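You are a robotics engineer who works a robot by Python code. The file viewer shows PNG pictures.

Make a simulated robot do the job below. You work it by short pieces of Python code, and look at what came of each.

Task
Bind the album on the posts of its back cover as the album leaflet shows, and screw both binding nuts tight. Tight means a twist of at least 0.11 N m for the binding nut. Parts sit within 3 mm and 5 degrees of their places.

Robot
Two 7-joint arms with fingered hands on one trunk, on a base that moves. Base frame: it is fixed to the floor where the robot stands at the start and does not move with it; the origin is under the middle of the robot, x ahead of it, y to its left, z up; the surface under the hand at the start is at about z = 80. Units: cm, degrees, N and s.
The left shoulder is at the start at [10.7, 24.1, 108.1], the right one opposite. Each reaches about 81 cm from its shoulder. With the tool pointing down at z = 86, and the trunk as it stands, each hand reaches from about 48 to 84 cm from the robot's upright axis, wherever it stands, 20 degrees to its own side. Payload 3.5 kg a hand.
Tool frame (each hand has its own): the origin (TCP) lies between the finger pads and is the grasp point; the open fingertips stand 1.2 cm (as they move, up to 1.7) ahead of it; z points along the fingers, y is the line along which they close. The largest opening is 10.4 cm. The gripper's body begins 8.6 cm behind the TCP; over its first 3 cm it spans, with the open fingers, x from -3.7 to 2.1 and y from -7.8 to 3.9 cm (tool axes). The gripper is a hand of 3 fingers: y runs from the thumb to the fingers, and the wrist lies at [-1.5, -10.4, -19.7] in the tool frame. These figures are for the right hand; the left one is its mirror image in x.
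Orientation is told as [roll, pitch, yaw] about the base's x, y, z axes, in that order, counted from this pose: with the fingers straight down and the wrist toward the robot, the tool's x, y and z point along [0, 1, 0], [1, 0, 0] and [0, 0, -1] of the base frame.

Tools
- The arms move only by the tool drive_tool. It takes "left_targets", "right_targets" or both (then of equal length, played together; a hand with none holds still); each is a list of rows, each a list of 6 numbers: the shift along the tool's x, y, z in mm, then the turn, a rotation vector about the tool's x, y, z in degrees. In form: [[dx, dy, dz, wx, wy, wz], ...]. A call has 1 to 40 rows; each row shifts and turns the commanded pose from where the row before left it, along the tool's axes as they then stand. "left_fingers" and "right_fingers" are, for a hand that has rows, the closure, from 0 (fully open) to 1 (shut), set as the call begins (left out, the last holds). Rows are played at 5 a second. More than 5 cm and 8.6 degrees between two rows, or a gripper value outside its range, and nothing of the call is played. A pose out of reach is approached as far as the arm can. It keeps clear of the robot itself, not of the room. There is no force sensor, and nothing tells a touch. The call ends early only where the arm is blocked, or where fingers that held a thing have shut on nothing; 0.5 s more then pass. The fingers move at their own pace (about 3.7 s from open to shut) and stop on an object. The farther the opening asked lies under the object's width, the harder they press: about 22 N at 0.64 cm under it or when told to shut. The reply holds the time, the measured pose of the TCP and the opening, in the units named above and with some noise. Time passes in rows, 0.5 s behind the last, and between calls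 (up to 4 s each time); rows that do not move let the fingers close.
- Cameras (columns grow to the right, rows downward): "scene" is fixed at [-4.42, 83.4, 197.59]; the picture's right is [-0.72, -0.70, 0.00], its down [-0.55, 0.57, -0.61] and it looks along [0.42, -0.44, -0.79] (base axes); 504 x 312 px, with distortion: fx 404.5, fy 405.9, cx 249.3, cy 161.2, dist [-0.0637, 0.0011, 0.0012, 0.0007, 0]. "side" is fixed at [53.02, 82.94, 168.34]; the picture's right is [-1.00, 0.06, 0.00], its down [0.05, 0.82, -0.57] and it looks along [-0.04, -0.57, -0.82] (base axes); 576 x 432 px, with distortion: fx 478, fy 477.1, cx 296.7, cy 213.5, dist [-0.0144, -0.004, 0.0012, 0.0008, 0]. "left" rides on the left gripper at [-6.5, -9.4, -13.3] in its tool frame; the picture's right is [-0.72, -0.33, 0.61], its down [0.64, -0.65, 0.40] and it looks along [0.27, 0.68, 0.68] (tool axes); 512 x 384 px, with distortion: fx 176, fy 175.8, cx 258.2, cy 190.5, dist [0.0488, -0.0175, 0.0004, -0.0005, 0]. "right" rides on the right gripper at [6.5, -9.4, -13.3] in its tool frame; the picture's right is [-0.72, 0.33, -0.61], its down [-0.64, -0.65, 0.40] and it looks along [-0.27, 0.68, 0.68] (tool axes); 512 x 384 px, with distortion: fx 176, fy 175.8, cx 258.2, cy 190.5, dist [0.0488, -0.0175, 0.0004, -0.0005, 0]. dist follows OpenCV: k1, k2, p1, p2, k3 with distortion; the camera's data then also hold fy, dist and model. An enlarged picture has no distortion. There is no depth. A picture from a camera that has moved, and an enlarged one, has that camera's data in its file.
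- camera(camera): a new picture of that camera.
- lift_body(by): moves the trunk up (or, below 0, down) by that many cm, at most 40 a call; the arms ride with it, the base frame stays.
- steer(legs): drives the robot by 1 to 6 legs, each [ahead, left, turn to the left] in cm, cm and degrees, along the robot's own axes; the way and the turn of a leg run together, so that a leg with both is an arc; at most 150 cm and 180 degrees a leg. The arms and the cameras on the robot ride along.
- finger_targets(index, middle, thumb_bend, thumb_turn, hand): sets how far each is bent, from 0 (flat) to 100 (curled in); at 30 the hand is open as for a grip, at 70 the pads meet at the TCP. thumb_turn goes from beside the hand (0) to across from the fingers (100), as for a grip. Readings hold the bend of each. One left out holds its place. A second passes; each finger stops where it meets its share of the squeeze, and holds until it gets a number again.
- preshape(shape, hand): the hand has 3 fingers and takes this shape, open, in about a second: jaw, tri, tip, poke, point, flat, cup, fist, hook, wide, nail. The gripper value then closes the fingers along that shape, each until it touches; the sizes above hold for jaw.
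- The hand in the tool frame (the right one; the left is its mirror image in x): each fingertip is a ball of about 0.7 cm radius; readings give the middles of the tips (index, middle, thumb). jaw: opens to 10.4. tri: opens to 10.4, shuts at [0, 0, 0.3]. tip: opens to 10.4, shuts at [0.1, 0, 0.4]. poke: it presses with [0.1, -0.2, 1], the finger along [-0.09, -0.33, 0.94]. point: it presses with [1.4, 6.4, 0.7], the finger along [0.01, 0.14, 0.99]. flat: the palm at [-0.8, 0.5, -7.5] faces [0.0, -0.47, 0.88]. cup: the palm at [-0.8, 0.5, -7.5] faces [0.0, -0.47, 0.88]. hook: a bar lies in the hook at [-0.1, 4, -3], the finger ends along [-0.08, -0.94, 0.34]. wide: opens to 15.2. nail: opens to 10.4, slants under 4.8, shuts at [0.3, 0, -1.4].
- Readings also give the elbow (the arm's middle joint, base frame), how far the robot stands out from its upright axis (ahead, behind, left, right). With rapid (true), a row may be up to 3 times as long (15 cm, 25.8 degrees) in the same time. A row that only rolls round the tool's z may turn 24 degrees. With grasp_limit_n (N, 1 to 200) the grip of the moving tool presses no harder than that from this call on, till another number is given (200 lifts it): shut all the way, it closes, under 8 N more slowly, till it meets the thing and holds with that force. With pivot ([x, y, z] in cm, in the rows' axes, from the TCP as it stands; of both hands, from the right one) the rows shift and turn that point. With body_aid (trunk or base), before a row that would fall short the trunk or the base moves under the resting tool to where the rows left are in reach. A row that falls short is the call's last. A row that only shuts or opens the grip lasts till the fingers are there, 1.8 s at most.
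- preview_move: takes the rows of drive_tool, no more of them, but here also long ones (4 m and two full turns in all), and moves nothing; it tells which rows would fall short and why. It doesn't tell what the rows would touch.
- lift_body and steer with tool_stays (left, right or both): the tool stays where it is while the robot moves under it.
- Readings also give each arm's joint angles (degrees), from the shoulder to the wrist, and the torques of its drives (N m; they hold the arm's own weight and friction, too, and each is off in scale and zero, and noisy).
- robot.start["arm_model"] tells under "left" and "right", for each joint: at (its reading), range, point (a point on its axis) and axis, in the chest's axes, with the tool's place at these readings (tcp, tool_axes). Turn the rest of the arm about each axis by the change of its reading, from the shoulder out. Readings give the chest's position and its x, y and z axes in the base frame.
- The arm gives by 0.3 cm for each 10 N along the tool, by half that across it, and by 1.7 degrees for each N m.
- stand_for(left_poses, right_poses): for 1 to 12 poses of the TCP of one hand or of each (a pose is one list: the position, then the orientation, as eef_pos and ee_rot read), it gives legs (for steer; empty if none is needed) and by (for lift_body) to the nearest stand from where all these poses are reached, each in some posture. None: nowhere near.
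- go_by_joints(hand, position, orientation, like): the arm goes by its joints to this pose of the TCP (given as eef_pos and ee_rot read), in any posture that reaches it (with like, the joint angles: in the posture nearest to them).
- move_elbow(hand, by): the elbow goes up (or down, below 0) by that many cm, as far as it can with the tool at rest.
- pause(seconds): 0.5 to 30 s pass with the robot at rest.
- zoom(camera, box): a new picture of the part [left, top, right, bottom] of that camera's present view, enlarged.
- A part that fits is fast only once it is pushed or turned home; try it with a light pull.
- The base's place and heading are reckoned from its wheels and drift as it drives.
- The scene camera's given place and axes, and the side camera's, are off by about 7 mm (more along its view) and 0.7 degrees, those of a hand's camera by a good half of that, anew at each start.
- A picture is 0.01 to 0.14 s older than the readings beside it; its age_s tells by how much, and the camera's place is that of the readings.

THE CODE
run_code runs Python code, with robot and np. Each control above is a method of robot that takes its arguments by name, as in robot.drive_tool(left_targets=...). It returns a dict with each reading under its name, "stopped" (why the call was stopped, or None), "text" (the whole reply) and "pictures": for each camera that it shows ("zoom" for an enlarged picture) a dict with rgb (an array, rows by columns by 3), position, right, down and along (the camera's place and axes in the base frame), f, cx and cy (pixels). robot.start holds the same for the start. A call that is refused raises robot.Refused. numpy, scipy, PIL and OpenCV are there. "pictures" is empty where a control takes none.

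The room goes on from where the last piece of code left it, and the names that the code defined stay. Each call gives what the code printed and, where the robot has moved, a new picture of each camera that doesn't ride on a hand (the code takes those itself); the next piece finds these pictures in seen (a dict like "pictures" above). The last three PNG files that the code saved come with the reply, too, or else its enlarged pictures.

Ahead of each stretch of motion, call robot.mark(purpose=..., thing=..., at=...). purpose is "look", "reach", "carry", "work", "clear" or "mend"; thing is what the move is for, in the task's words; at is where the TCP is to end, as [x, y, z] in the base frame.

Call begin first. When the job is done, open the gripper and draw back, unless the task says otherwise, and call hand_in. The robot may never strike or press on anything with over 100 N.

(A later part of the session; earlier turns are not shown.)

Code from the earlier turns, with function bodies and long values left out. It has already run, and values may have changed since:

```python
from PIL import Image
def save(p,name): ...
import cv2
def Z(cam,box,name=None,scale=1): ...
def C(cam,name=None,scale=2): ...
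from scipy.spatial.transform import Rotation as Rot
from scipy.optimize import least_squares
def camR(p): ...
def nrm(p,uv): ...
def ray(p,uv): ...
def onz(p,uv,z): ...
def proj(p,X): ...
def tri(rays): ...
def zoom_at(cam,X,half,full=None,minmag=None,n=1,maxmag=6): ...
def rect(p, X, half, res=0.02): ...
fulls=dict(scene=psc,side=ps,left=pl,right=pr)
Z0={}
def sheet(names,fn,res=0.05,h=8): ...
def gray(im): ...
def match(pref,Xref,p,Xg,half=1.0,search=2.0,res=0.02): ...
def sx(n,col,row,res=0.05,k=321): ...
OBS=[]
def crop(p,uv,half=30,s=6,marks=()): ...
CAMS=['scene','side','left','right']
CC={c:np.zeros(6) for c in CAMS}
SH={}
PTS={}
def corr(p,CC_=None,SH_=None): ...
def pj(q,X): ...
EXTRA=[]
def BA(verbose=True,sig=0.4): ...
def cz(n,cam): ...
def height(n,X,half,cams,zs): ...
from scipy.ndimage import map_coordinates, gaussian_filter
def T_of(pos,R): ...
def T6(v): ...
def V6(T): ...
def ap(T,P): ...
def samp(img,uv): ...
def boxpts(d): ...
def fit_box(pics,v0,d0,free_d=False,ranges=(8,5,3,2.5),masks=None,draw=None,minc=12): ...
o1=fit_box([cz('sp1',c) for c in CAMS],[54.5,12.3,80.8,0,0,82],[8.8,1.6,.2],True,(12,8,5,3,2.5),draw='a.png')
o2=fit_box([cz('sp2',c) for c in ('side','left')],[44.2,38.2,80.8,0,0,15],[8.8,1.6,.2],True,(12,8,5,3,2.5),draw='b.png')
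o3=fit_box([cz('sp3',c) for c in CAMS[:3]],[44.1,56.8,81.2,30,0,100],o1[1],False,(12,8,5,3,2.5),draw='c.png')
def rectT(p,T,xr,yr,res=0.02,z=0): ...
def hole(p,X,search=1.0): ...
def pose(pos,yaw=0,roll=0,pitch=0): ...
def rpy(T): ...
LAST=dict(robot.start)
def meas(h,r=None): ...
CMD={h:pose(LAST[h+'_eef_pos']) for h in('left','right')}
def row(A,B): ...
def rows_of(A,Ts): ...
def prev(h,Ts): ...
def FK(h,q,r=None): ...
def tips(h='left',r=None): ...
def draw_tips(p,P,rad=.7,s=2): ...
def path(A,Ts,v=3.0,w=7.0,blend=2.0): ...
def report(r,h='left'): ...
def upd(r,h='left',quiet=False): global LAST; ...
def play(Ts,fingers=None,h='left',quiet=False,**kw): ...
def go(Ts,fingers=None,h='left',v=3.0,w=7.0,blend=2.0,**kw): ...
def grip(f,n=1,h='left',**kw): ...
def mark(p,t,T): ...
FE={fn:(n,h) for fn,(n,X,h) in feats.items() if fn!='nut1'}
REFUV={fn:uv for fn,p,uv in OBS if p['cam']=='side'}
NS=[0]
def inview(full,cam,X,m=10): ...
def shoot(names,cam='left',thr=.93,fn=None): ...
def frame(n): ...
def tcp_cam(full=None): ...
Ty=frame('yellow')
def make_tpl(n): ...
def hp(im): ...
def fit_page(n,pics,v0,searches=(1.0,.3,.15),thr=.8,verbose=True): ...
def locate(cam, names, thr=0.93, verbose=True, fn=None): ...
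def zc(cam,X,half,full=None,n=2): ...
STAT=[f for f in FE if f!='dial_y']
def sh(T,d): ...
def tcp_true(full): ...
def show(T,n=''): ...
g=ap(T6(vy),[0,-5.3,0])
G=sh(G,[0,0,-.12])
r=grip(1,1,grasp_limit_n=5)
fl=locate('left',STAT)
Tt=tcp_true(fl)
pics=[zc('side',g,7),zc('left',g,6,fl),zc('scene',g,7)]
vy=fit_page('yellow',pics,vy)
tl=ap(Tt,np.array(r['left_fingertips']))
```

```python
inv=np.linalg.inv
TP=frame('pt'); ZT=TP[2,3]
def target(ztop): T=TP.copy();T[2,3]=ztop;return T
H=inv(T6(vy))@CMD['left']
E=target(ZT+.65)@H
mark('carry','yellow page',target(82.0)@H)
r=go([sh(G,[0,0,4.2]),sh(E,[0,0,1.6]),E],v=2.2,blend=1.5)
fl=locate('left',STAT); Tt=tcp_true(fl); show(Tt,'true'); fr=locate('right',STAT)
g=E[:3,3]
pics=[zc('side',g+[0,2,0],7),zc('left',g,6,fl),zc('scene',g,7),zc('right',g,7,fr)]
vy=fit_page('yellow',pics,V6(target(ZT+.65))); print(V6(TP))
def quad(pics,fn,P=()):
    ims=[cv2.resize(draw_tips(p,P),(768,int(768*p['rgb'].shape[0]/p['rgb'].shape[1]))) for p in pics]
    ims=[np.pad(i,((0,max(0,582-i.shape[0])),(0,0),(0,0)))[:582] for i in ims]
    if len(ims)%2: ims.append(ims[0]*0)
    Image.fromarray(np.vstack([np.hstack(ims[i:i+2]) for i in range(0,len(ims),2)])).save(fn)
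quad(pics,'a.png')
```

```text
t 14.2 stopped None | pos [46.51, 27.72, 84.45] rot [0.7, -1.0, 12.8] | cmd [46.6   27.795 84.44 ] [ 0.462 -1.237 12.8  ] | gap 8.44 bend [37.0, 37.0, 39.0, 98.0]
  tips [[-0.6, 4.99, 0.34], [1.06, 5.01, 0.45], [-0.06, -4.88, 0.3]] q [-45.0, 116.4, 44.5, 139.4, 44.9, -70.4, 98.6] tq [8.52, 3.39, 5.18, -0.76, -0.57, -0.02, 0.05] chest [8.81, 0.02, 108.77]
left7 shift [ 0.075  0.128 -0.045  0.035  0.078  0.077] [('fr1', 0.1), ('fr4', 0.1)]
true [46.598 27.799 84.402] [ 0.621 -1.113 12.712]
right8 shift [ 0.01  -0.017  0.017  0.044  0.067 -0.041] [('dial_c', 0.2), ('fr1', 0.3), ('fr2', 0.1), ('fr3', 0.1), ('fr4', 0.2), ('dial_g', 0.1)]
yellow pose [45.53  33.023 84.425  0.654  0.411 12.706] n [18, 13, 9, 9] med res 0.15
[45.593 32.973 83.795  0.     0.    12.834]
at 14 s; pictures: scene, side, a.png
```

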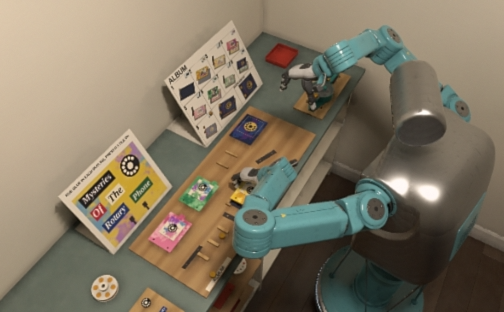

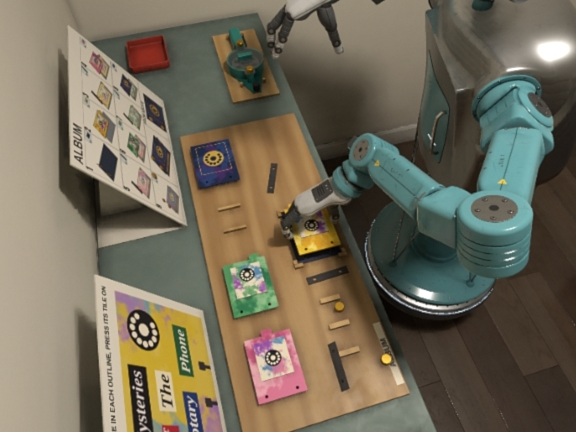

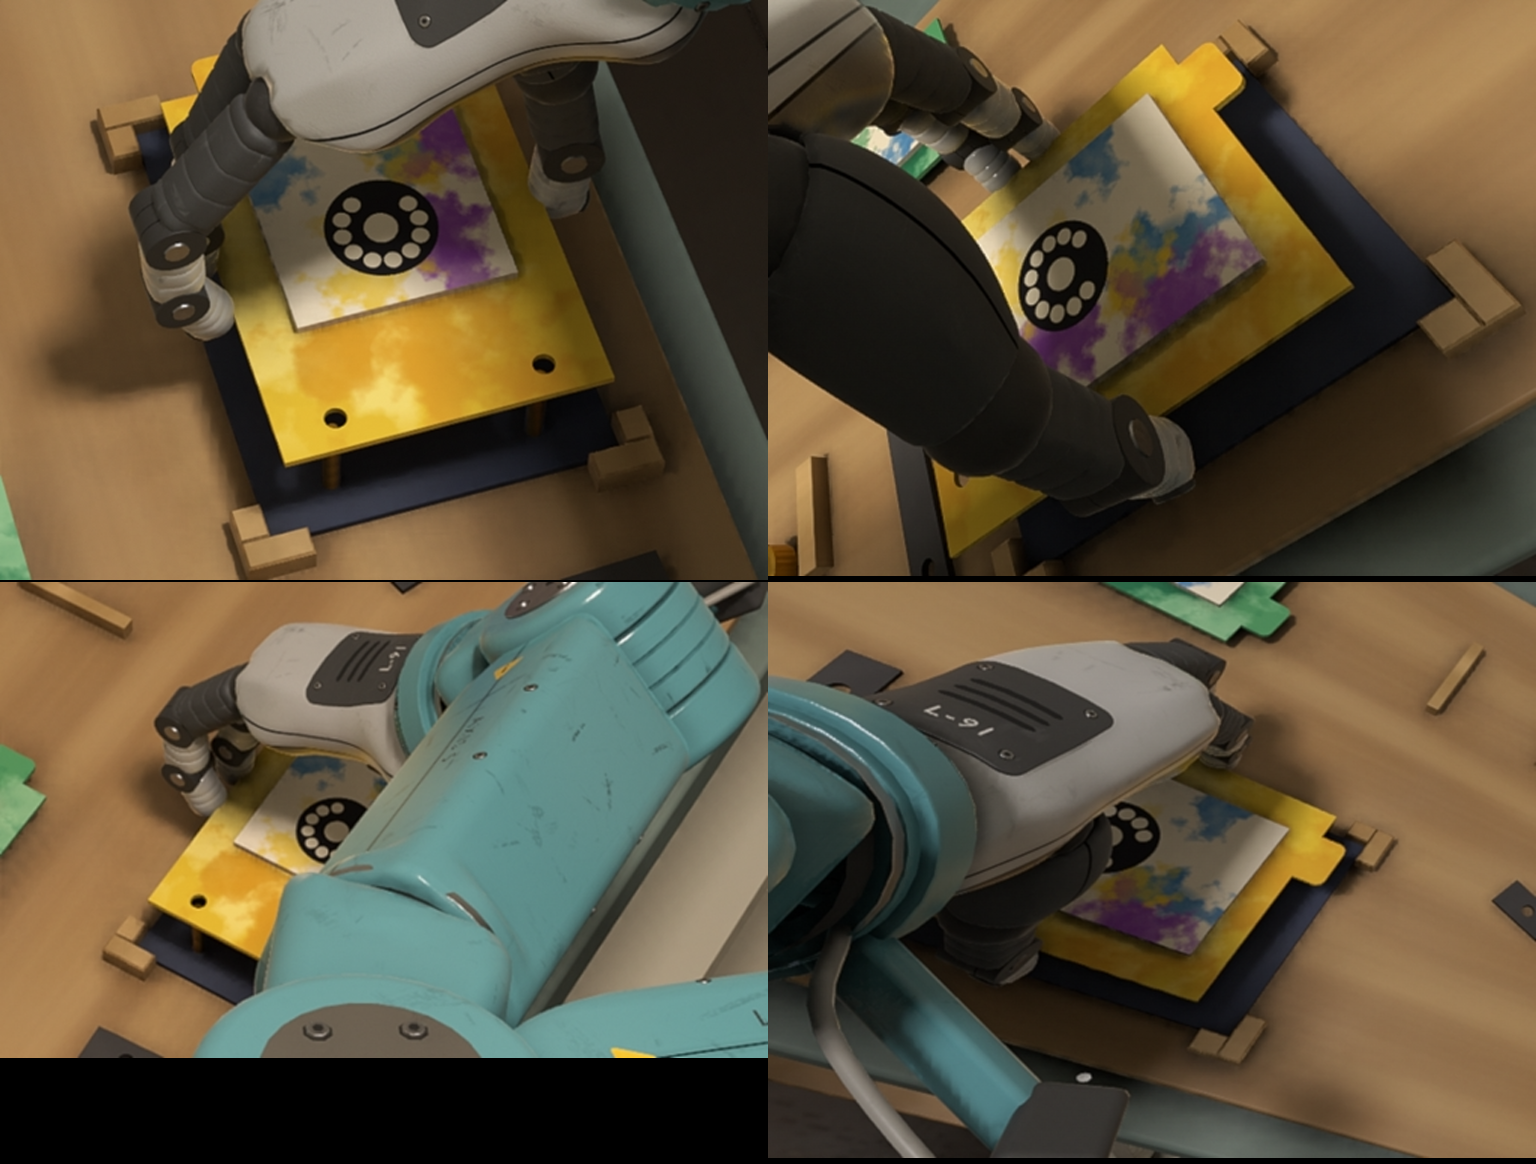

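```python
vy=fit_page('yellow',[pics[0],pics[2],pics[3]],vy,searches=(.3,.15))
H=inv(T6(vy))@CMD['left']
r=play([target(ZT+z)@H for z in(.5,.35,.2,.05,-.15,-.35)])
fr=locate('right',STAT,verbose=False)
pics=[zc('side',g+[0,2,-1],7),zc('scene',g,7),zc('right',g,7,fr)]
vy=fit_page('yellow',pics,V6(target(ZT-.35))); print(V6(target(ZT-.35)))
quad(pics[:2],'a.png')
```

```text
yellow pose [45.53  33.    84.388  0.633  0.352 12.713] n [18, 9, 9] med res 0.11
t 15.9 stopped None | pos [46.76, 27.67, 83.51] rot [0.0, -1.4, 12.7] | cmd [46.673 27.772 83.556] [-0.172 -1.587 12.938] | gap 8.47 bend [37.0, 37.0, 39.0, 98.0]
  tips [[-0.63, 5.04, 0.55], [1.06, 5.01, 0.45], [-0.06, -4.88, 0.3]] q [-46.7, 116.4, 43.8, 139.2, 42.0, -69.4, 100.2] tq [8.5, 3.35, 5.15, -0.77, -0.56, -0.05, 0.11] chest [8.81, 0.02, 108.77]
yellow pose [45.607 32.954 83.472  0.376 -0.052 13.027] n [17, 7, 9] med res 0.13
[45.593 32.973 83.445  0.     0.    12.834]
at 16 s; pictures: scene, side, a.png
```

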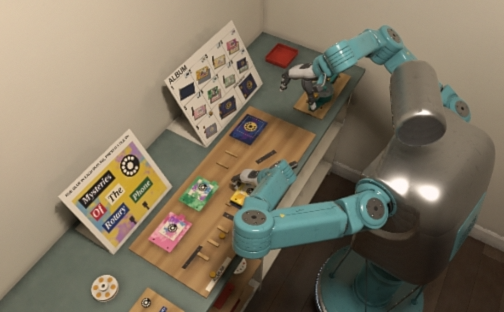

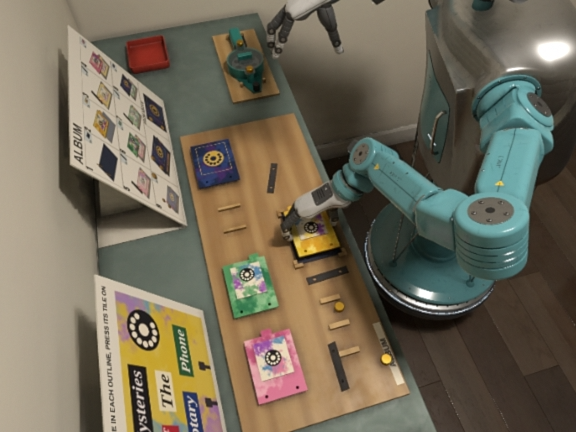

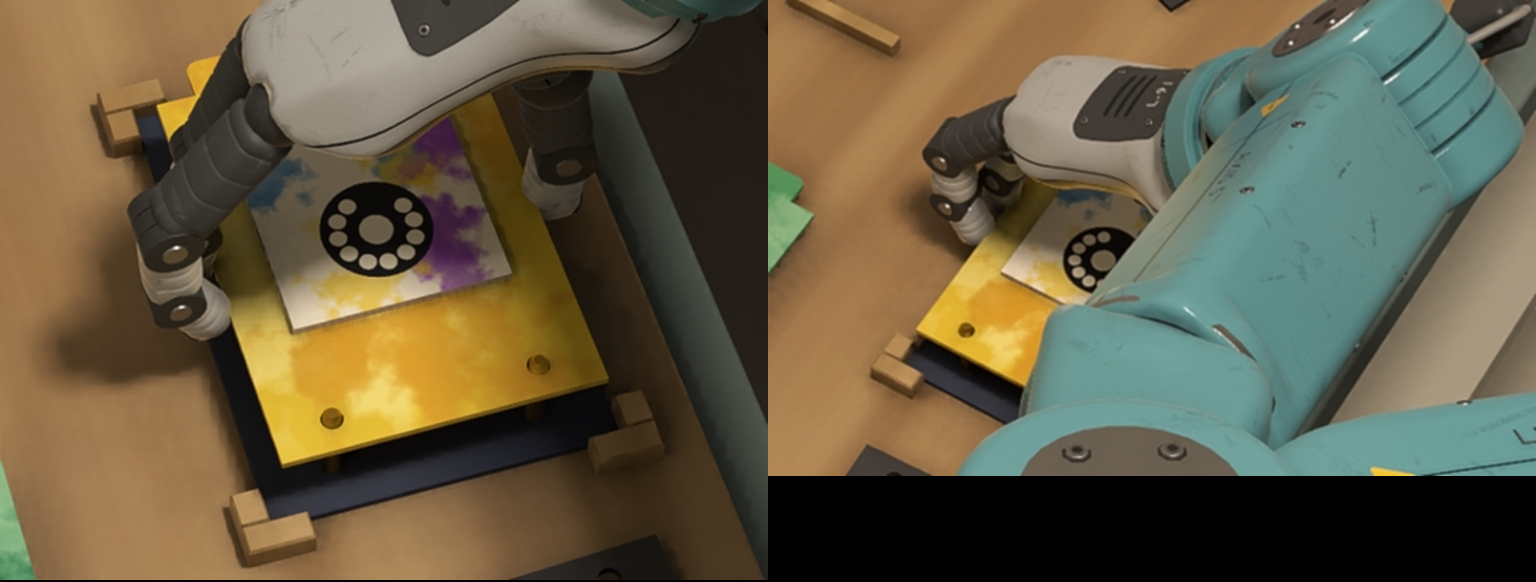

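```python
E=sh(CMD['left'],[0,0,82.15-83.47])
r=go(E,v=.6,quiet=True)
mark('clear','yellow page',sh(E,[0,0,5]))
r=grip(0,1,quiet=True)
r=go(pose(E[:3,3]+[0,0,4.5],12.8),v=2)
pics=[zc('side',g+[0,2,-2],7),zc('scene',g,7),zc('right',g,7,fr)]
vy=fit_page('yellow',pics,V6(target(81.35))); quad(pics[:2],'a.png')
SD=np.array([8.8,1.615,.28])
for n,v0,cs in(('sp1',o1[0]+[-.18,.1,.2,0,0,0],CAMS),('sp2',o2[0]+[-.12,0,.2,0,0,0],('side','left')),('sp3',o3[0]+[-.12,-.1,.2,0,0,0],CAMS[:3])):
    o=fit_box([cz(n,c) for c in cs],v0,SD); print(n,o); globals()['v_'+n]=o[0]
```

```text
t 20.0 stopped None | pos [46.77, 27.72, 86.81] rot [0.2, 0.1, 12.8] | cmd [46.673 27.772 86.736] [ 0.   0.  12.8] | gap 10.19 bend [31.0, 30.0, 33.0, 97.0]
  tips [[-0.63, 5.88, 0.32], [1.1, 5.9, 0.37], [0.01, -6.02, 0.15]] q [-39.9, 115.6, 45.4, 139.1, 52.3, -70.3, 94.7] tq [8.55, 3.29, 5.19, -0.79, -0.4, -0.05, 0.0] chest [8.8, 0.02, 108.77]
yellow pose [45.657 33.019 81.339  0.056  0.058 12.679] n [18, 2, 11] med res 0.08
sp1 (array([54.493, 11.796, 81.102,  0.678, -0.004, 81.933]), array([8.8  , 1.615, 0.28 ]), 0.11, 254)
sp2 (array([44.144, 38.1  , 81.089,  1.433, -0.09 , 15.301]), array([8.8  , 1.615, 0.28 ]), 0.08, 129)
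sp3 (array([ 44.092,  56.762,  81.499,  33.702,  -0.129, 100.193]), array([8.8  , 1.615, 0.28 ]), 0.08, 152)
at 20 s; pictures: scene, side, a.png
```

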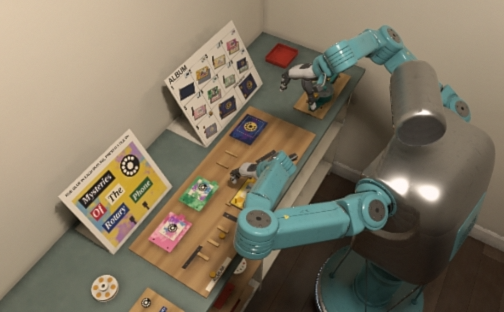

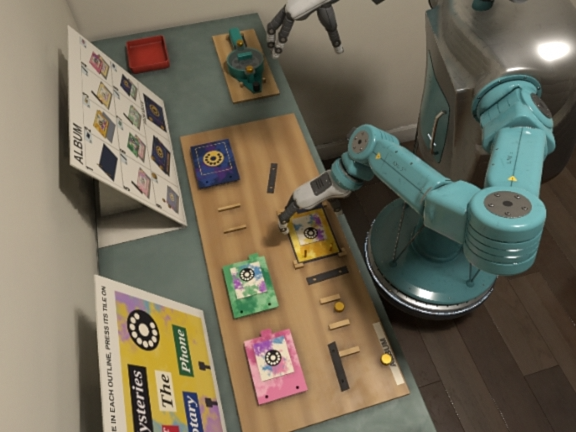

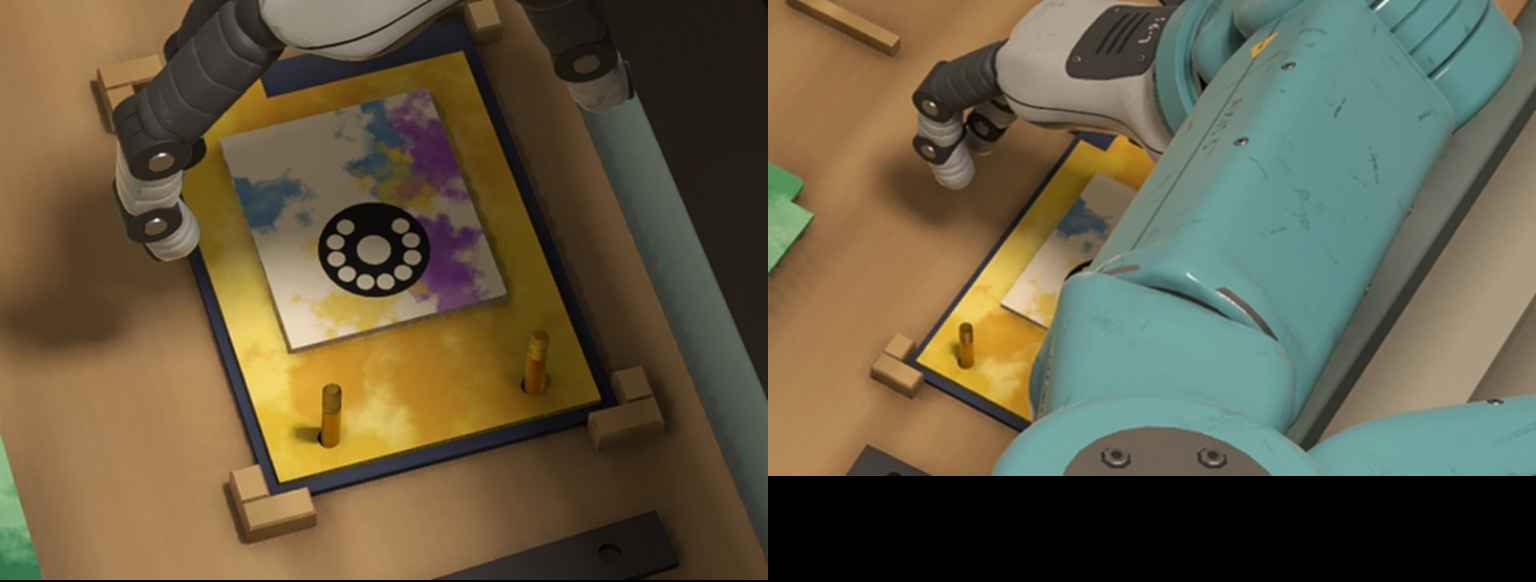

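```python
FEAT={f:(Z0[n,'side'],REFUV[f],h) for f,(n,h) in FE.items()}
def raw(cam,X,half,full=None,n=2):
    full=full or fulls[cam]; p=zoom_at(cam,X,half,full,n=n); p['shot']=full.get('shot',cam+'0'); return p
def addfeat(f,X,h,others=()):
    p=raw('side',X,h+1); uv=pj(corr(p),X); FEAT[f]=(p,uv,h); PTS[f]=np.array(X,float); OBS.append((f,p,uv))
    for cam,full in others:
        q=raw(cam,X,h+1.2,full); u,m=match(corr(p),X,corr(q),X,h,.5)
        if m>.95: OBS.append((f,q,u))
def locate(cam,names,thr=.93,verbose=True,fn=None,add=False):
    NS[0]+=1; sid=cam+str(NS[0]); full=C(cam,fn); full['cam']=cam; full['shot']=sid; ob=[]
    for f in names:
        if not inview(full,cam,PTS[f]): continue
        rp,ruv,h=FEAT[f]; p=zoom_at(cam,PTS[f],h+1.2,full); p['shot']=sid
        ref=corr(rp); X=onz(ref,ruv,PTS[f][2]); uv,m=match(ref,X,corr(p),X,h,1.0)
        if m>thr: ob.append((f,p,uv))
    s=least_squares(lambda x:np.concatenate([(pj(corr(p,None,{sid:x}),PTS[f])-uv)/.3 for f,p,uv in ob]+[x/np.array([.1,.1,.1,.15,.15,.15])]),np.zeros(6),loss='soft_l1',f_scale=2)
    SH[sid]=s.x
    if verbose: print(sid,'shift',s.x,[(f,round(float(np.linalg.norm(pj(corr(p),PTS[f])-uv)),1)) for f,p,uv in ob])
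    full['ob']=ob
    if add: OBS.extend(ob)
    return full
def pagefeats(n,v):
    d=ap(inv(frame(n)),PTS['dial_'+n[0]]); out=[]
    for i,(c,h) in enumerate([(d,1.5),((1.8,-8.2,.3),.9),((-1.8,-8.2,.3),.9),((-1.8,-3.8,.3),.9),((1.8,-3.8,.3),.9)]):
        addfeat(f'{n[0]}2_{i}',ap(T6(v),np.array(c)),h); out.append(f'{n[0]}2_{i}')
    return out
YF=pagefeats('yellow',vy)
S=pose([v_sp2[0],v_sp2[1],84.0],v_sp2[5]-90)
print(prev('left',[sh(S,[0,0,2]),S,sh(S,[0,0,-4])]))
mark('reach','spacer',sh(S,[0,0,-3.5]))
r=upd(robot.preshape(shape='nail',hand='left'))
r=go([pose([v_sp2[0]+.3,v_sp2[1]-1,86.5],-65),S],0.73)
fl=locate('left',STAT+YF,fn='b.png',add=True); Tt=tcp_true(fl); show(Tt,'true'); fr=locate('right',STAT+YF,add=True)
tl=ap(Tt,np.array(r['left_fingertips'])); g=v_sp2[:3]+[0,0,2]
quad([zc('side',g,6),zc('left',g,5,fl),zc('scene',g,6),zc('right',g,6,fr)],'a.png',tl)
```

```text
every row is in reach
left fingertips at the last pose, as now bent (base frame): [[45.2, 32.2, 79.7], [46.8, 32.6, 79.6], [42.7, 43.8, 79.9]]
t 20.9 stopped None | pos [46.77, 27.72, 86.78] rot [0.2, 0.1, 12.8] | cmd [46.673 27.772 86.736] [ 0.   0.  12.8] | gap 9.7 bend [31.0, 90.0, 30.0, 97.0]
  tips [[-0.1, 5.92, 0.28], [0.86, -0.27, -4.27], [0.01, -6.02, 0.15]] q [-39.9, 115.7, 45.4, 139.1, 52.2, -70.3, 94.7] tq [8.32, 3.73, 5.45, -1.2, -0.5, -0.01, 0.04] chest [8.81, 0.02, 108.77]
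t 24.4 stopped None | pos [44.23, 37.94, 84.1] rot [0.0, -0.1, -74.7] | cmd [44.144 38.1   84.   ] [  0.      0.    -74.699] | gap 2.87 bend [71.0, 93.0, 50.0, 100.0]
  tips [[-0.19, 2.14, -1.37], [0.86, -0.42, -4.65], [-0.23, -2.21, -1.43]] q [-33.8, 96.7, 36.2, 102.8, 127.6, -60.7, -70.9] tq [7.03, 7.32, 6.32, -0.81, 0.42, 0.01, 0.07] chest [8.82, 0.04, 108.48]
left10 shift [ 0.009  0.129 -0.197 -0.003  0.009  0.112] [('fr3', 0.1), ('y2_2', 0.4), ('y2_3', 0.3)]
true [44.195 38.047 83.878] [ -0.091  -0.273 -74.76 ]
right11 shift [ 0.031  0.028  0.053  0.003  0.108 -0.053] [('dial_c', 0.2), ('fr1', 0.2), ('fr2', 0.2), ('fr3', 0.1), ('fr4', 0.2), ('dial_g', 0.0), ('y2_0', 0.3), ('y2_1', 0.5), ('y2_2', 0.5), ('y2_3', 0.9), ('y2_4', 0.2)]
at 24 s; pictures: scene, side, b.png, a.png
```

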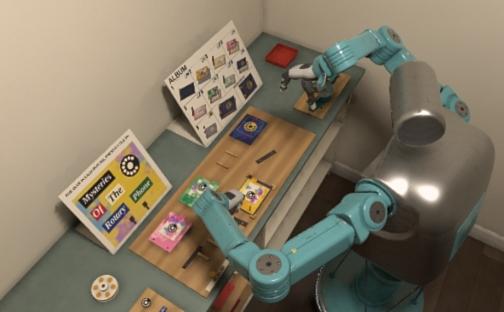

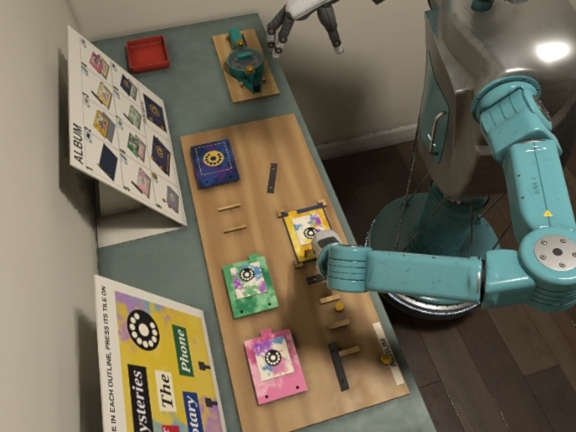

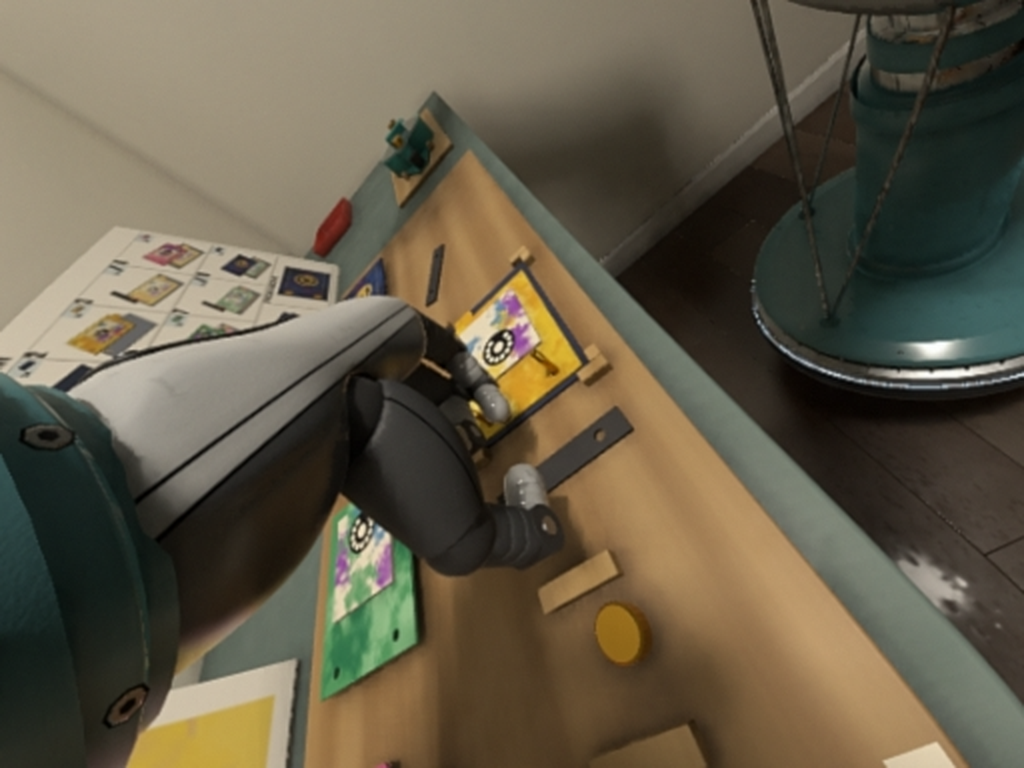

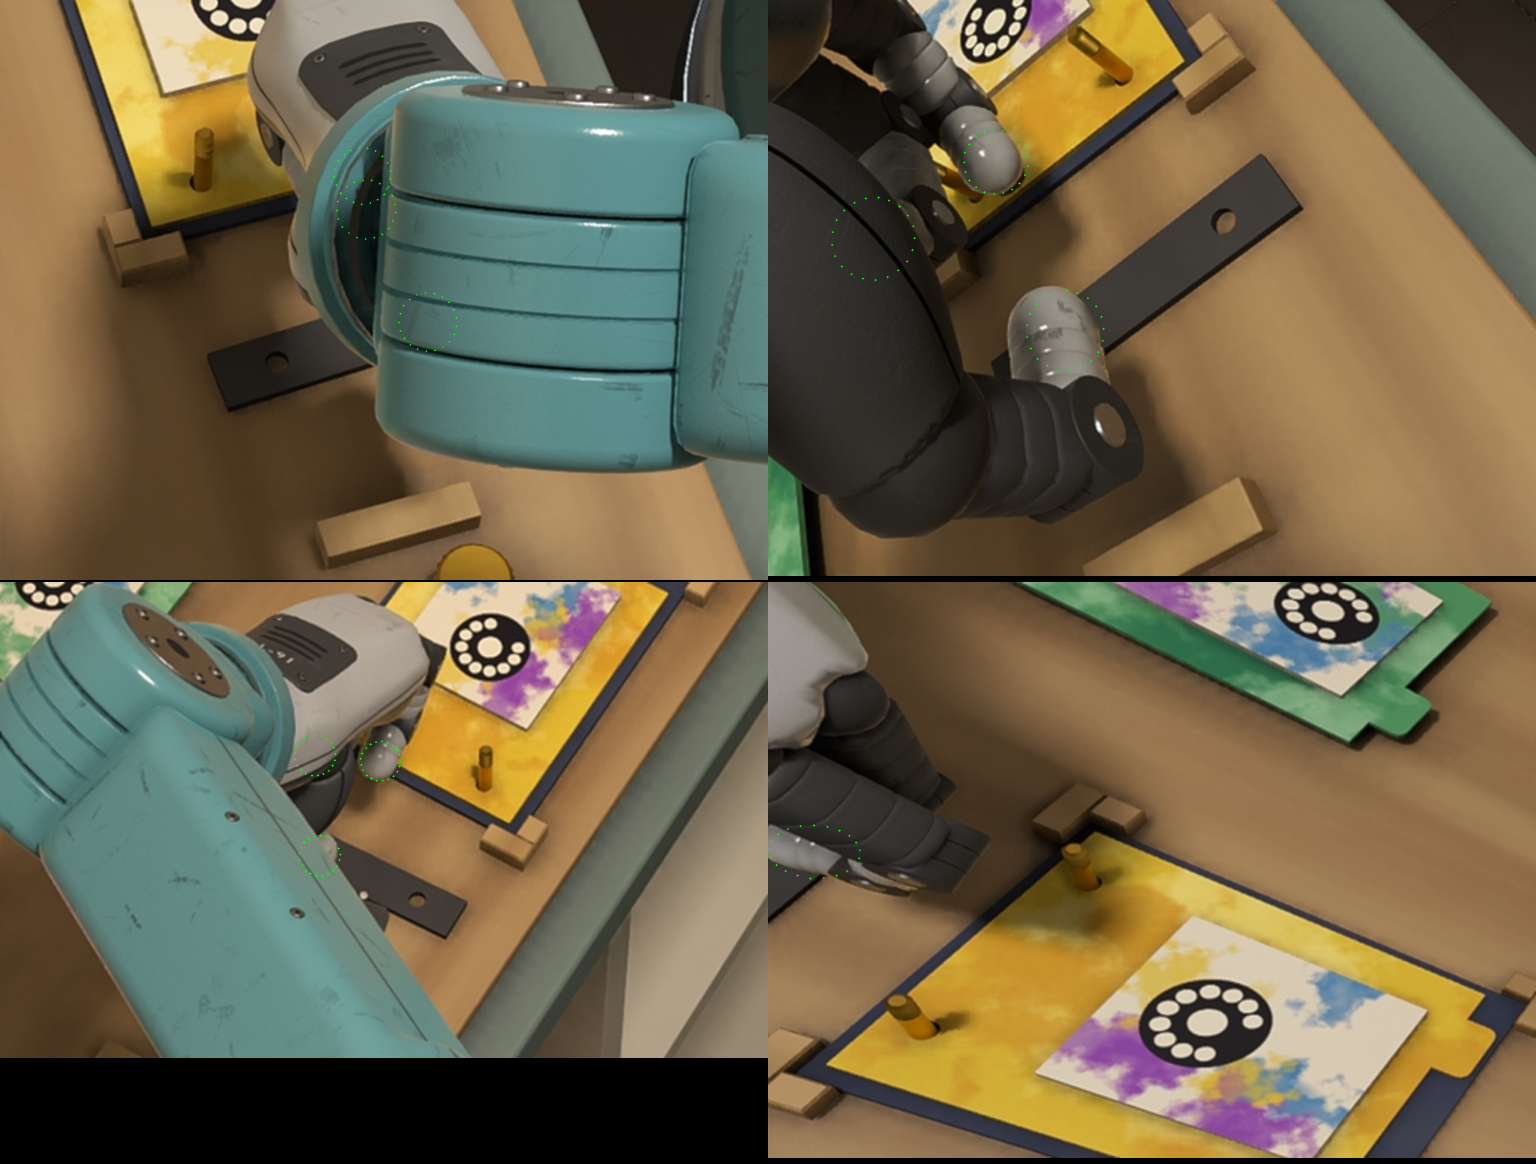

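```python
def match(pref,Xref,p,Xg,half=1.0,search=2.0,res=0.02):
    m_=15; T=hp(rect(pref,Xref,half+m_*res,res))[m_:-m_,m_:-m_]; I=hp(rect(p,Xg,half+search+m_*res,res))[m_:-m_,m_:-m_]
    R=cv2.matchTemplate(I,T,cv2.TM_CCOEFF_NORMED); _,m,_,(c,r)=cv2.minMaxLoc(R)
    sub=lambda a,b,c:0.5*(a-c)/(a-2*b+c); rr,cc=r,c
    if 0<r<R.shape[0]-1 and 0<c<R.shape[1]-1: rr=r+sub(*R[r-1:r+2,c]);cc=c+sub(*R[r,c-1:c+2])
    n=(R.shape[0]-1)/2
    return proj(p,np.array([Xg[0]-(rr-n)*res,Xg[1]-(cc-n)*res,Xg[2]]))[0],m
OBS[:]=[o for o in OBS if o[1]['shot'] not in (fl['shot'],)]
GF=[];PF=[]
for n,L in(('green',GF),('pink',PF)):
    for i,c in enumerate([(1.8,-3.8,.3),(-1.8,-3.8,.3),(-1.8,-8.2,.3),(0,-1,0)]):
        f=f'{n[0]}0_{i}'; X=ap(frame(n),np.array(c)); p=Z0[n,'side']; uv=pj(corr(p),X); FEAT[f]=(p,uv,1.0); PTS[f]=X; OBS.append((f,p,uv)); L.append(f)
        for cam in('scene','left','right'):
            if (n,cam) in Z0:
                u,m=match(corr(p),X,cz(n,cam),X,1.0,.4)
                if m>.9: OBS.append((f,Z0[n,cam],u))
fl=locate('left',STAT+YF+GF,thr=.85,add=True)
def circ(p,X,rad,rng=.12):
    # centre of a level disc's rim, by edges
    res=rad/80; im=rect(p,X,rad+rng+.25,res).astype(float); im=np.log(gaussian_filter(im,(1.5,1.5,0))+10); n=(im.shape[0]-1)/2; ctr=np.array([n,n]); R_=rad/res
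    for rg in(rng,rng*.6,rng*.4):
        pts=[]
        for a in np.linspace(0,2*np.pi,60,endpoint=False):
            s=np.arange(R_-rg/res,R_+rg/res,.5); d=np.array([np.cos(a),np.sin(a)]); v=samp(im,ctr+s[:,None]*d); g_=np.linalg.norm(v[4:]-v[:-4],axis=1); pts.append(ctr+s[np.argmax(g_)+2]*d)
        pts=np.array(pts); f=least_squares(lambda x:np.linalg.norm(pts-x[:2],axis=1)-x[2],[*ctr,R_],loss='cauchy'); ctr=f.x[:2];R_=f.x[2]
    return np.array([X[0]-(ctr[1]-n)*res,X[1]-(ctr[0]-n)*res,X[2]]),R_*res
pn=raw('left',PTS['ptN'],1,fl); pnut=raw('left',PTS['nut1'],1.6,fl)
X,rad=circ(corr(pnut),PTS['nut1'],.9,.07); print(X,rad,PTS['nut1'])
a=crop(pn,pj(corr(pn),PTS['ptN']),30,10,[pj(corr(pn),PTS['ptN'])]); 
b=cv2.resize(rect(corr(pnut),PTS['nut1'],1.5,.005),(600,600)); cv2.circle(b,(300,300),180,(255,0,0),1)
Image.fromarray(np.hstack([a,b])).save('a.png')
g=ap(Tt,[-.5,3.5,-3]); pics=[zc('left',g,3,fl),zc('scene',g,3),zc('right',g,3,fr),zc('side',g,3)]
quad(pics,'b.png',[tl[0]])
```

```text
left12 shift [-0.047  0.284 -0.055  0.064  0.14   0.068] [('fr3', 0.2), ('dial_g', 0.2), ('y2_0', 0.2), ('y2_2', 0.2), ('y2_3', 0.0), ('g0_0', 0.3), ('g0_1', 0.1), ('g0_3', 0.2)]
[42.648 45.436 82.1  ] 0.8826381719419217 [42.615 45.45  82.1  ]
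at 24 s; pictures: a.png, b.png
```

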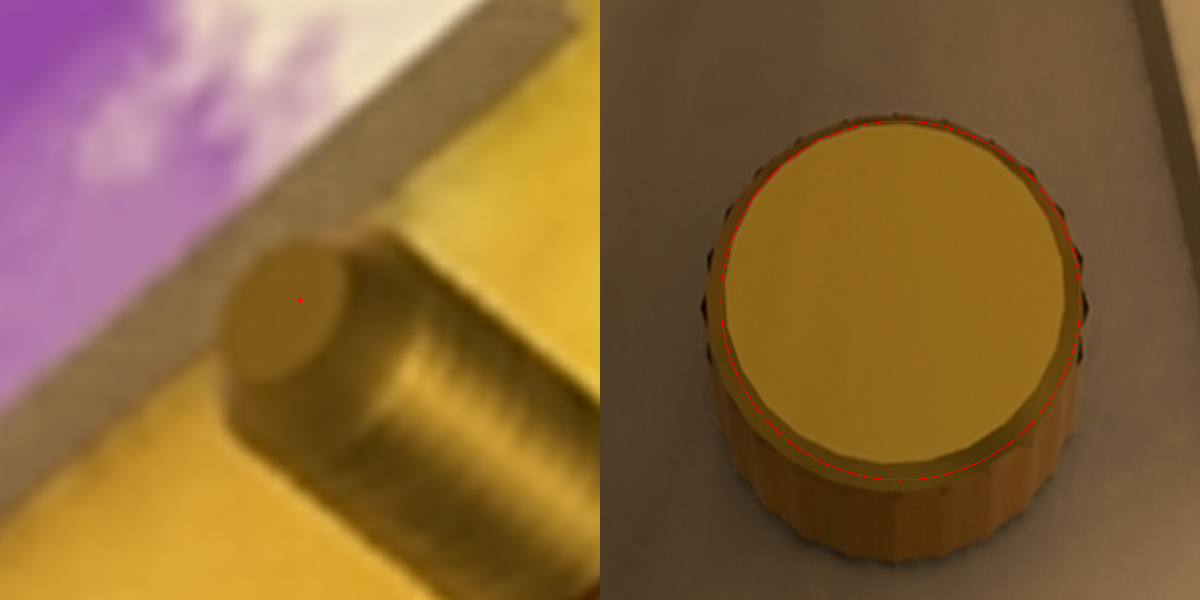

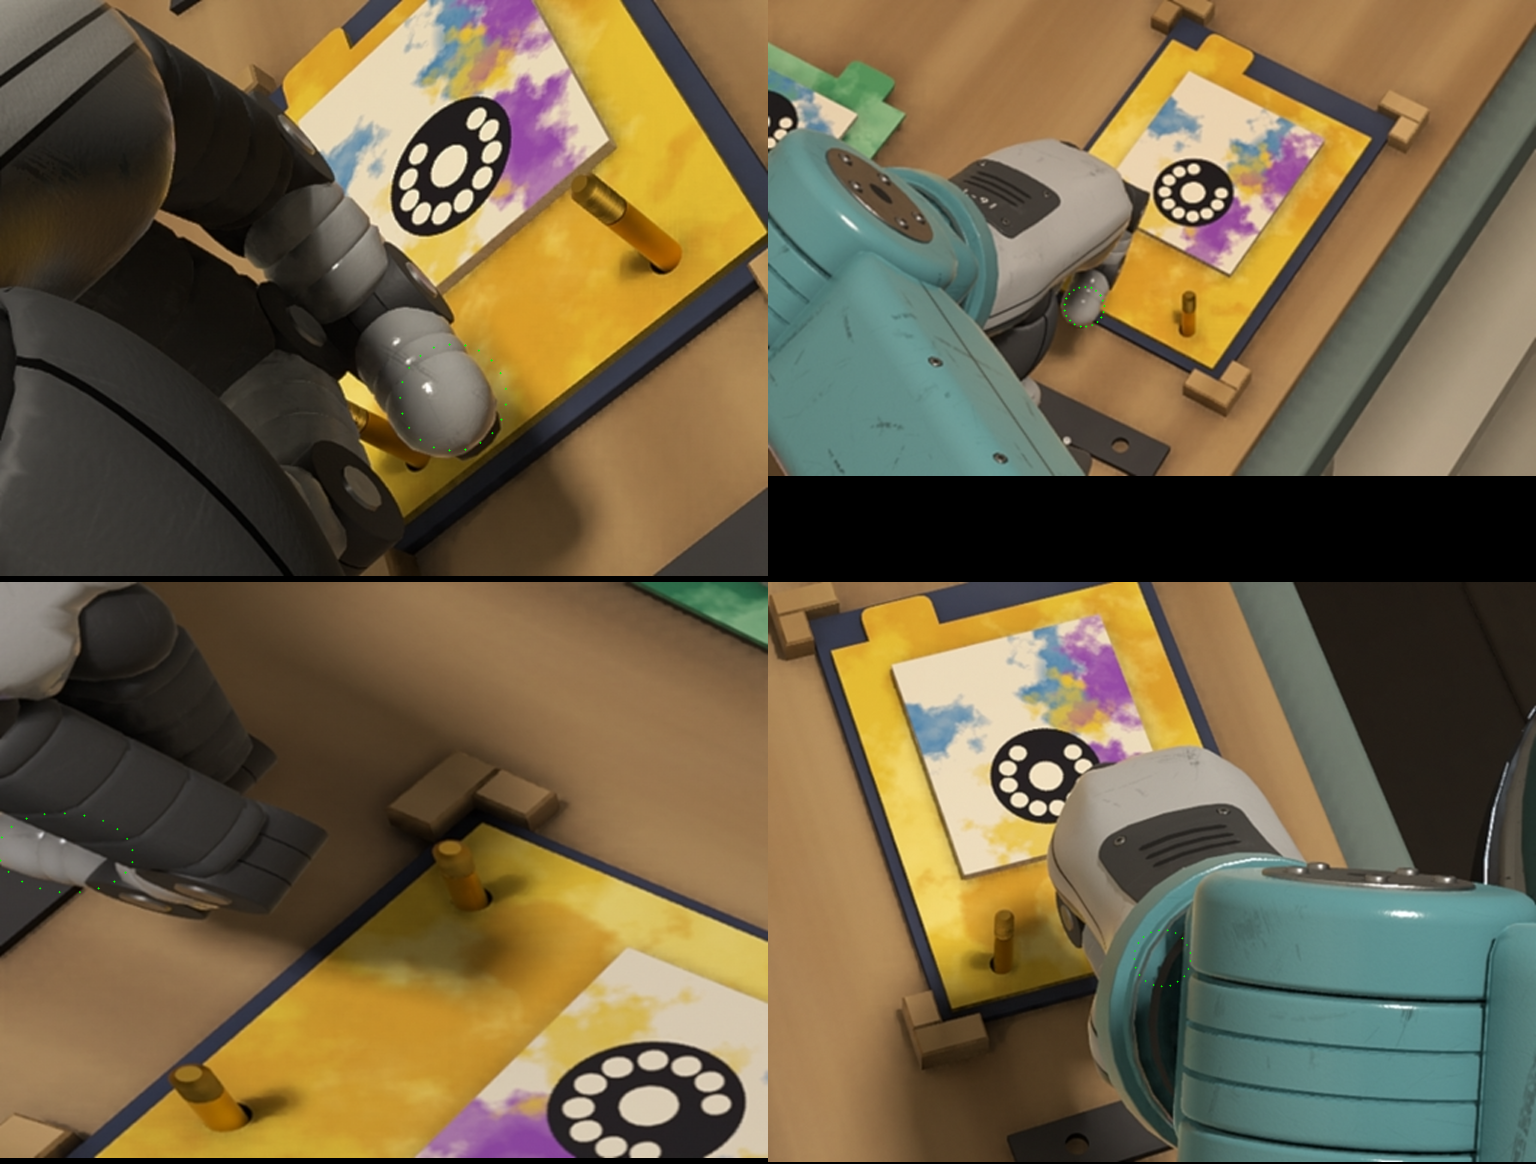

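```python
OBS.append(('ptN',pn,pj(corr(pn),PTS['ptN'])+[-1.5,1.0])); OBS.append(('nut1',pnut,pj(corr(pnut),PTS['nut1']+[.033,.03,0]))); pnut['w']=3
q=lambda p,x,y:(np.array([x%768,y%582])+.5)*p['rgb'].shape[1]/768-.5
print('index PIP side',ap(inv(Tt),tri([ray(pics[0],q(pics[0],297,137)),ray(pics[2],q(pics[2],193,893))])[0]))
print('index DIP side',ap(inv(Tt),tri([ray(pics[0],q(pics[0],420,277)),ray(pics[2],q(pics[2],142,897))])[0]))
print('middle PIP far side',tri([ray(pics[3],q(pics[3],1068,915)),ray(pics[2],q(pics[2],245,745))]),ap(inv(Tt),tri([ray(pics[3],q(pics[3],1068,915)),ray(pics[2],q(pics[2],245,745))])[0]))
print('posts in tool',ap(inv(Tt),[PTS['ptF'],PTS['ptN']]))
import inspect
def BA(verbose=True,sig=0.3):
    names=sorted({o[0] for o in OBS}); names=[n for n in names if len({o[1]['shot'] for o in OBS if o[0]==n})>1]
    obs=[o for o in OBS if o[0] in names]
    shots=sorted({o[1]['shot'] for o in obs if o[1]['cam'] in('left','right')})
    grp={}
    for n,p,uv in obs:
        e=grp.setdefault(p['shot'],[p,[],[],[]]); e[1].append(names.index(n)); e[2].append((uv-[p['cx'],p['cy']])/p['f']); e[3].append(p['f']/sig/p.get('w',1))
    grp=[(p,np.array(i),np.array(u),np.array(w)[:,None]) for p,i,u,w in grp.values()]
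    x0=np.concatenate([CC[c] for c in CAMS]+[SH.get(s,np.zeros(6)) for s in shots]+[PTS[n] for n in names])
    def un(x): return {c:x[6*i:6*i+6] for i,c in enumerate(CAMS)},{s:x[24+6*i:30+6*i] for i,s in enumerate(shots)},x[24+6*len(shots):].reshape(-1,3)
    def res(x):
        cc,sh_,P=un(x); r=[]
        for p,idx,u,w in grp:
            q=corr(p,cc,sh_); c=(P[idx]-q['position'])@q['_R']; r.append(((c[:,:2]/c[:,2:]-u)*w).ravel())
        for c in CAMS: r.append(cc[c]/(np.array([.4,.4,.7,.4,.4,.4])*(1 if c in('scene','side') else .55)))
        for s in shots: r.append(sh_[s]/np.array([.07,.07,.07,.09,.09,.09]))
        D=dict(zip(names,P))
        for e in EXTRA: r.append(np.atleast_1d(e(D,cc,sh_)))
        return np.concatenate(r)
    s=least_squares(res,x0,loss='soft_l1',f_scale=2.5)
    cc,sh_,P=un(s.x); CC.update(cc); SH.update(sh_); PTS.update(zip(names,P))
    sd=un(np.sqrt(np.diag(np.linalg.pinv(s.jac.T@s.jac))))
    if verbose:
        for c in CAMS: print(c,CC[c],sd[0][c])
        for k in shots: print(k,SH[k])
        for i,n in enumerate(names):
            if n in('ptF','ptN','lab','nut1','dial_c','dial_g','y2_0'): print(n,PTS[n],sd[2][i],[(p['shot'],round(float(np.linalg.norm(pj(corr(p),PTS[n])-uv)),1)) for m,p,uv in obs if m==n])
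BA()
Tt=tcp_true(fl); show(Tt,'true'); TP=frame('pt'); ZT=TP[2,3]; print(V6(TP))
def refit_spacers():
    for n,cs in(('sp1',CAMS),('sp2',('side','left')),('sp3',CAMS[:3])):
        o=fit_box([cz(n,c) for c in cs],globals()['v_'+n],SD); print(n,o[0],o[2:]); globals()['v_'+n]=o[0]
refit_spacers()
tl=ap(Tt,np.array(r['left_fingertips']))
quad([zc('left',Tt[:3,3]+[0,0,1.4],2.6,fl),zc('scene',Tt[:3,3],3)],'a.png',tl[[0,2]])
```

```text
index PIP side [-0.976  4.907 -4.092]
index DIP side [-0.729  3.614 -2.012]
middle PIP far side (array([47.029, 35.464, 86.871]), [0.1, 0.1]) [ 2.051  3.251 -2.981]
posts in tool [[ 2.813  5.38   0.104]
 [-2.782  5.145  0.112]]
scene [0.824 0.084 0.353 0.415 0.328 0.051] [0.22  0.196 0.261 0.069 0.092 0.103]
side [-0.053 -0.196  0.075  0.069 -0.074  0.058] [0.149 0.14  0.203 0.05  0.086 0.095]
left [-0.051 -0.118  0.055 -0.196  0.156 -0.176] [0.126 0.092 0.137 0.085 0.075 0.088]
right [-0.009  0.2   -0.151 -0.224 -0.244  0.127] [0.132 0.122 0.154 0.106 0.097 0.103]
left0 [ 0.048  0.012  0.033 -0.033  0.009 -0.044]
left1 [-0.004 -0.01   0.021  0.027 -0.003  0.003]
left12 [-0.014  0.028 -0.048  0.03   0.027  0.074]
right0 [-0.008  0.016 -0.012 -0.014  0.013 -0.018]
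right11 [-0.009 -0.026  0.007  0.044  0.023  0.003]
dial_c [68.224  5.406 81.932] [0.096 0.097 0.199] [('scene0', 0.0), ('side0', 0.1), ('left0', 0.0), ('right0', 0.1), ('left1', 0.0), ('right11', 0.2)]
dial_g [60.325 37.286 82.116] [0.068 0.065 0.197] [('scene0', 0.1), ('side0', 0.1), ('left0', 0.1), ('right0', 0.1), ('left1', 0.1), ('right11', 0.2), ('left12', 0.0)]
lab [34.845 52.714 80.837] [0.075 0.073 0.196] [('scene0', 0.1), ('side0', 0.1), ('left0', 0.1)]
nut1 [42.507 45.305 82.123] [0.067 0.065 0.195] [('scene0', 0.4), ('side0', 0.1), ('left0', 0.4), ('left12', 0.8)]
ptF [48.218 33.442 83.81 ] [0.065 0.064 0.193] [('side0', 0.1), ('left0', 0.2), ('right0', 0.1)]
ptN [42.76  32.203 83.81 ] [0.066 0.065 0.193] [('side0', 0.2), ('left0', 0.1), ('right0', 0.1), ('left12', 0.2)]
y2_0 [46.64  27.897 81.618] [0.067 0.067 0.196] [('side0', 0.1), ('right11', 0.0), ('left12', 0.0)]
true [44.174 37.946 84.028] [ -0.1    -0.236 -74.799]
[45.489 32.823 83.81   0.     0.    12.795]
sp1 [54.385 11.634 81.117  0.685  0.043 81.92 ] (0.11, 254)
sp2 [44.038 37.948 81.106  1.425 -0.042 15.279] (0.08, 129)
sp3 [ 43.986  56.609  81.51   33.765  -0.118 100.188] (0.08, 152)
at 24 s; pictures: a.png
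```

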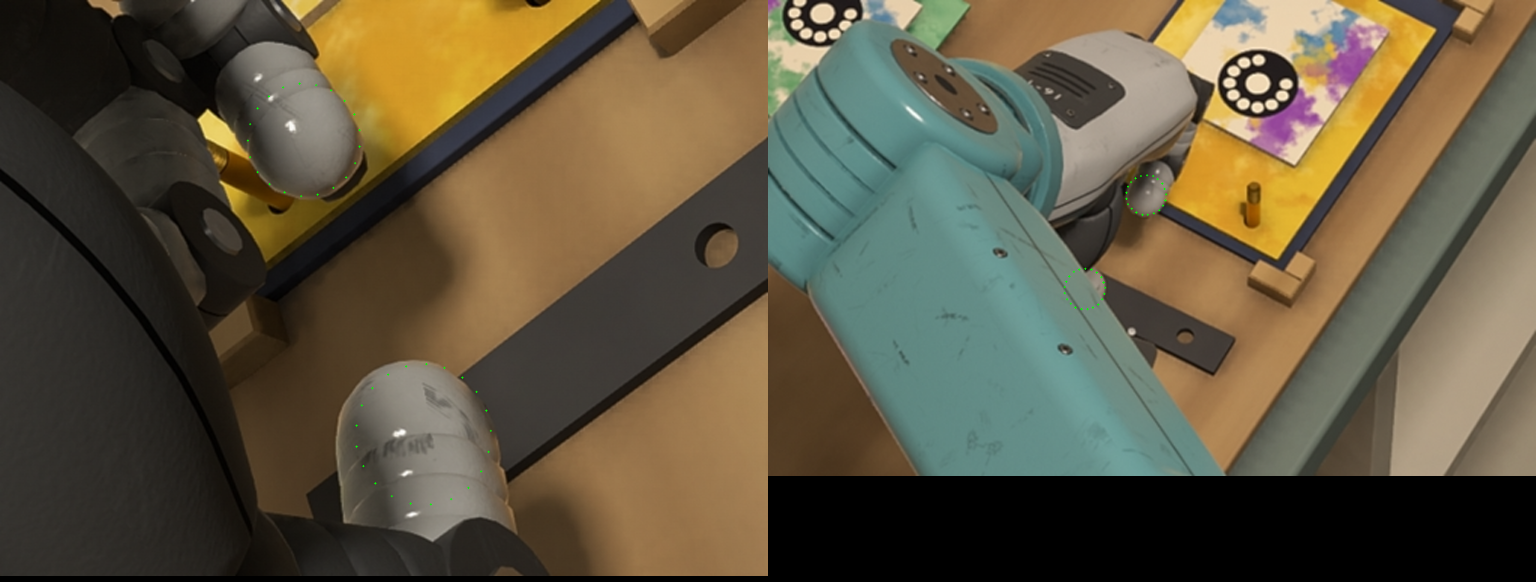

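```python
def spacer_grasp(v,z): 
    c=ap(T6([*v[:3],0,0,v[5]]),[.15,0,0]); return pose([c[0],c[1],z],v[5]-90)
S=spacer_grasp(v_sp2,80.25)
r=go([sh(S,[0,0,1.5]),S],v=1.0,blend=.5)
LF=STAT+YF+GF
def look(X,half=3,fn='a.png',names=None,others=('scene',)):
    global fl,Tt,tl
    fl=locate('left',names or LF,thr=.85); Tt=tcp_true(fl); show(Tt,'true'); tl=ap(Tt,np.array(LAST['left_fingertips']))
    pics=[zc('left',X,half,fl)]+[zc(c,X,half) for c in others]; quad(pics,fn,tl[[0,2]]); return pics
pics=look(v_sp2[:3]); print(tl)
```

```text
t 25.9 stopped None | pos [44.4, 38.0, 80.34] rot [0.0, 0.0, -74.7] | cmd [44.182 37.988 80.25 ] [  0.      0.    -74.721] | gap 2.87 bend [71.0, 93.0, 50.0, 100.0]
  tips [[-0.19, 2.14, -1.37], [0.86, -0.42, -4.65], [-0.23, -2.21, -1.43]] q [-39.6, 99.4, 33.9, 101.3, 130.5, -53.9, -76.3] tq [6.64, 6.25, 5.15, -1.12, 0.27, 0.13, 0.04] chest [8.81, 0.04, 108.49]
left13 shift [-0.118 -0.121  0.005 -0.074 -0.007  0.03 ] [('dial_c', 0.1), ('fr3', 0.1), ('fr4', 0.3), ('y2_0', 0.2), ('y2_2', 0.2), ('g0_0', 0.3), ('g0_1', 0.2), ('g0_3', 0.4)]
true [44.276 37.817 80.354] [ -0.109  -0.157 -74.702]
[[44.659 35.707 81.73 ]
 [45.    38.464 85.001]
 [43.473 39.892 81.779]]
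at 26 s; pictures: scene, side, a.png
```

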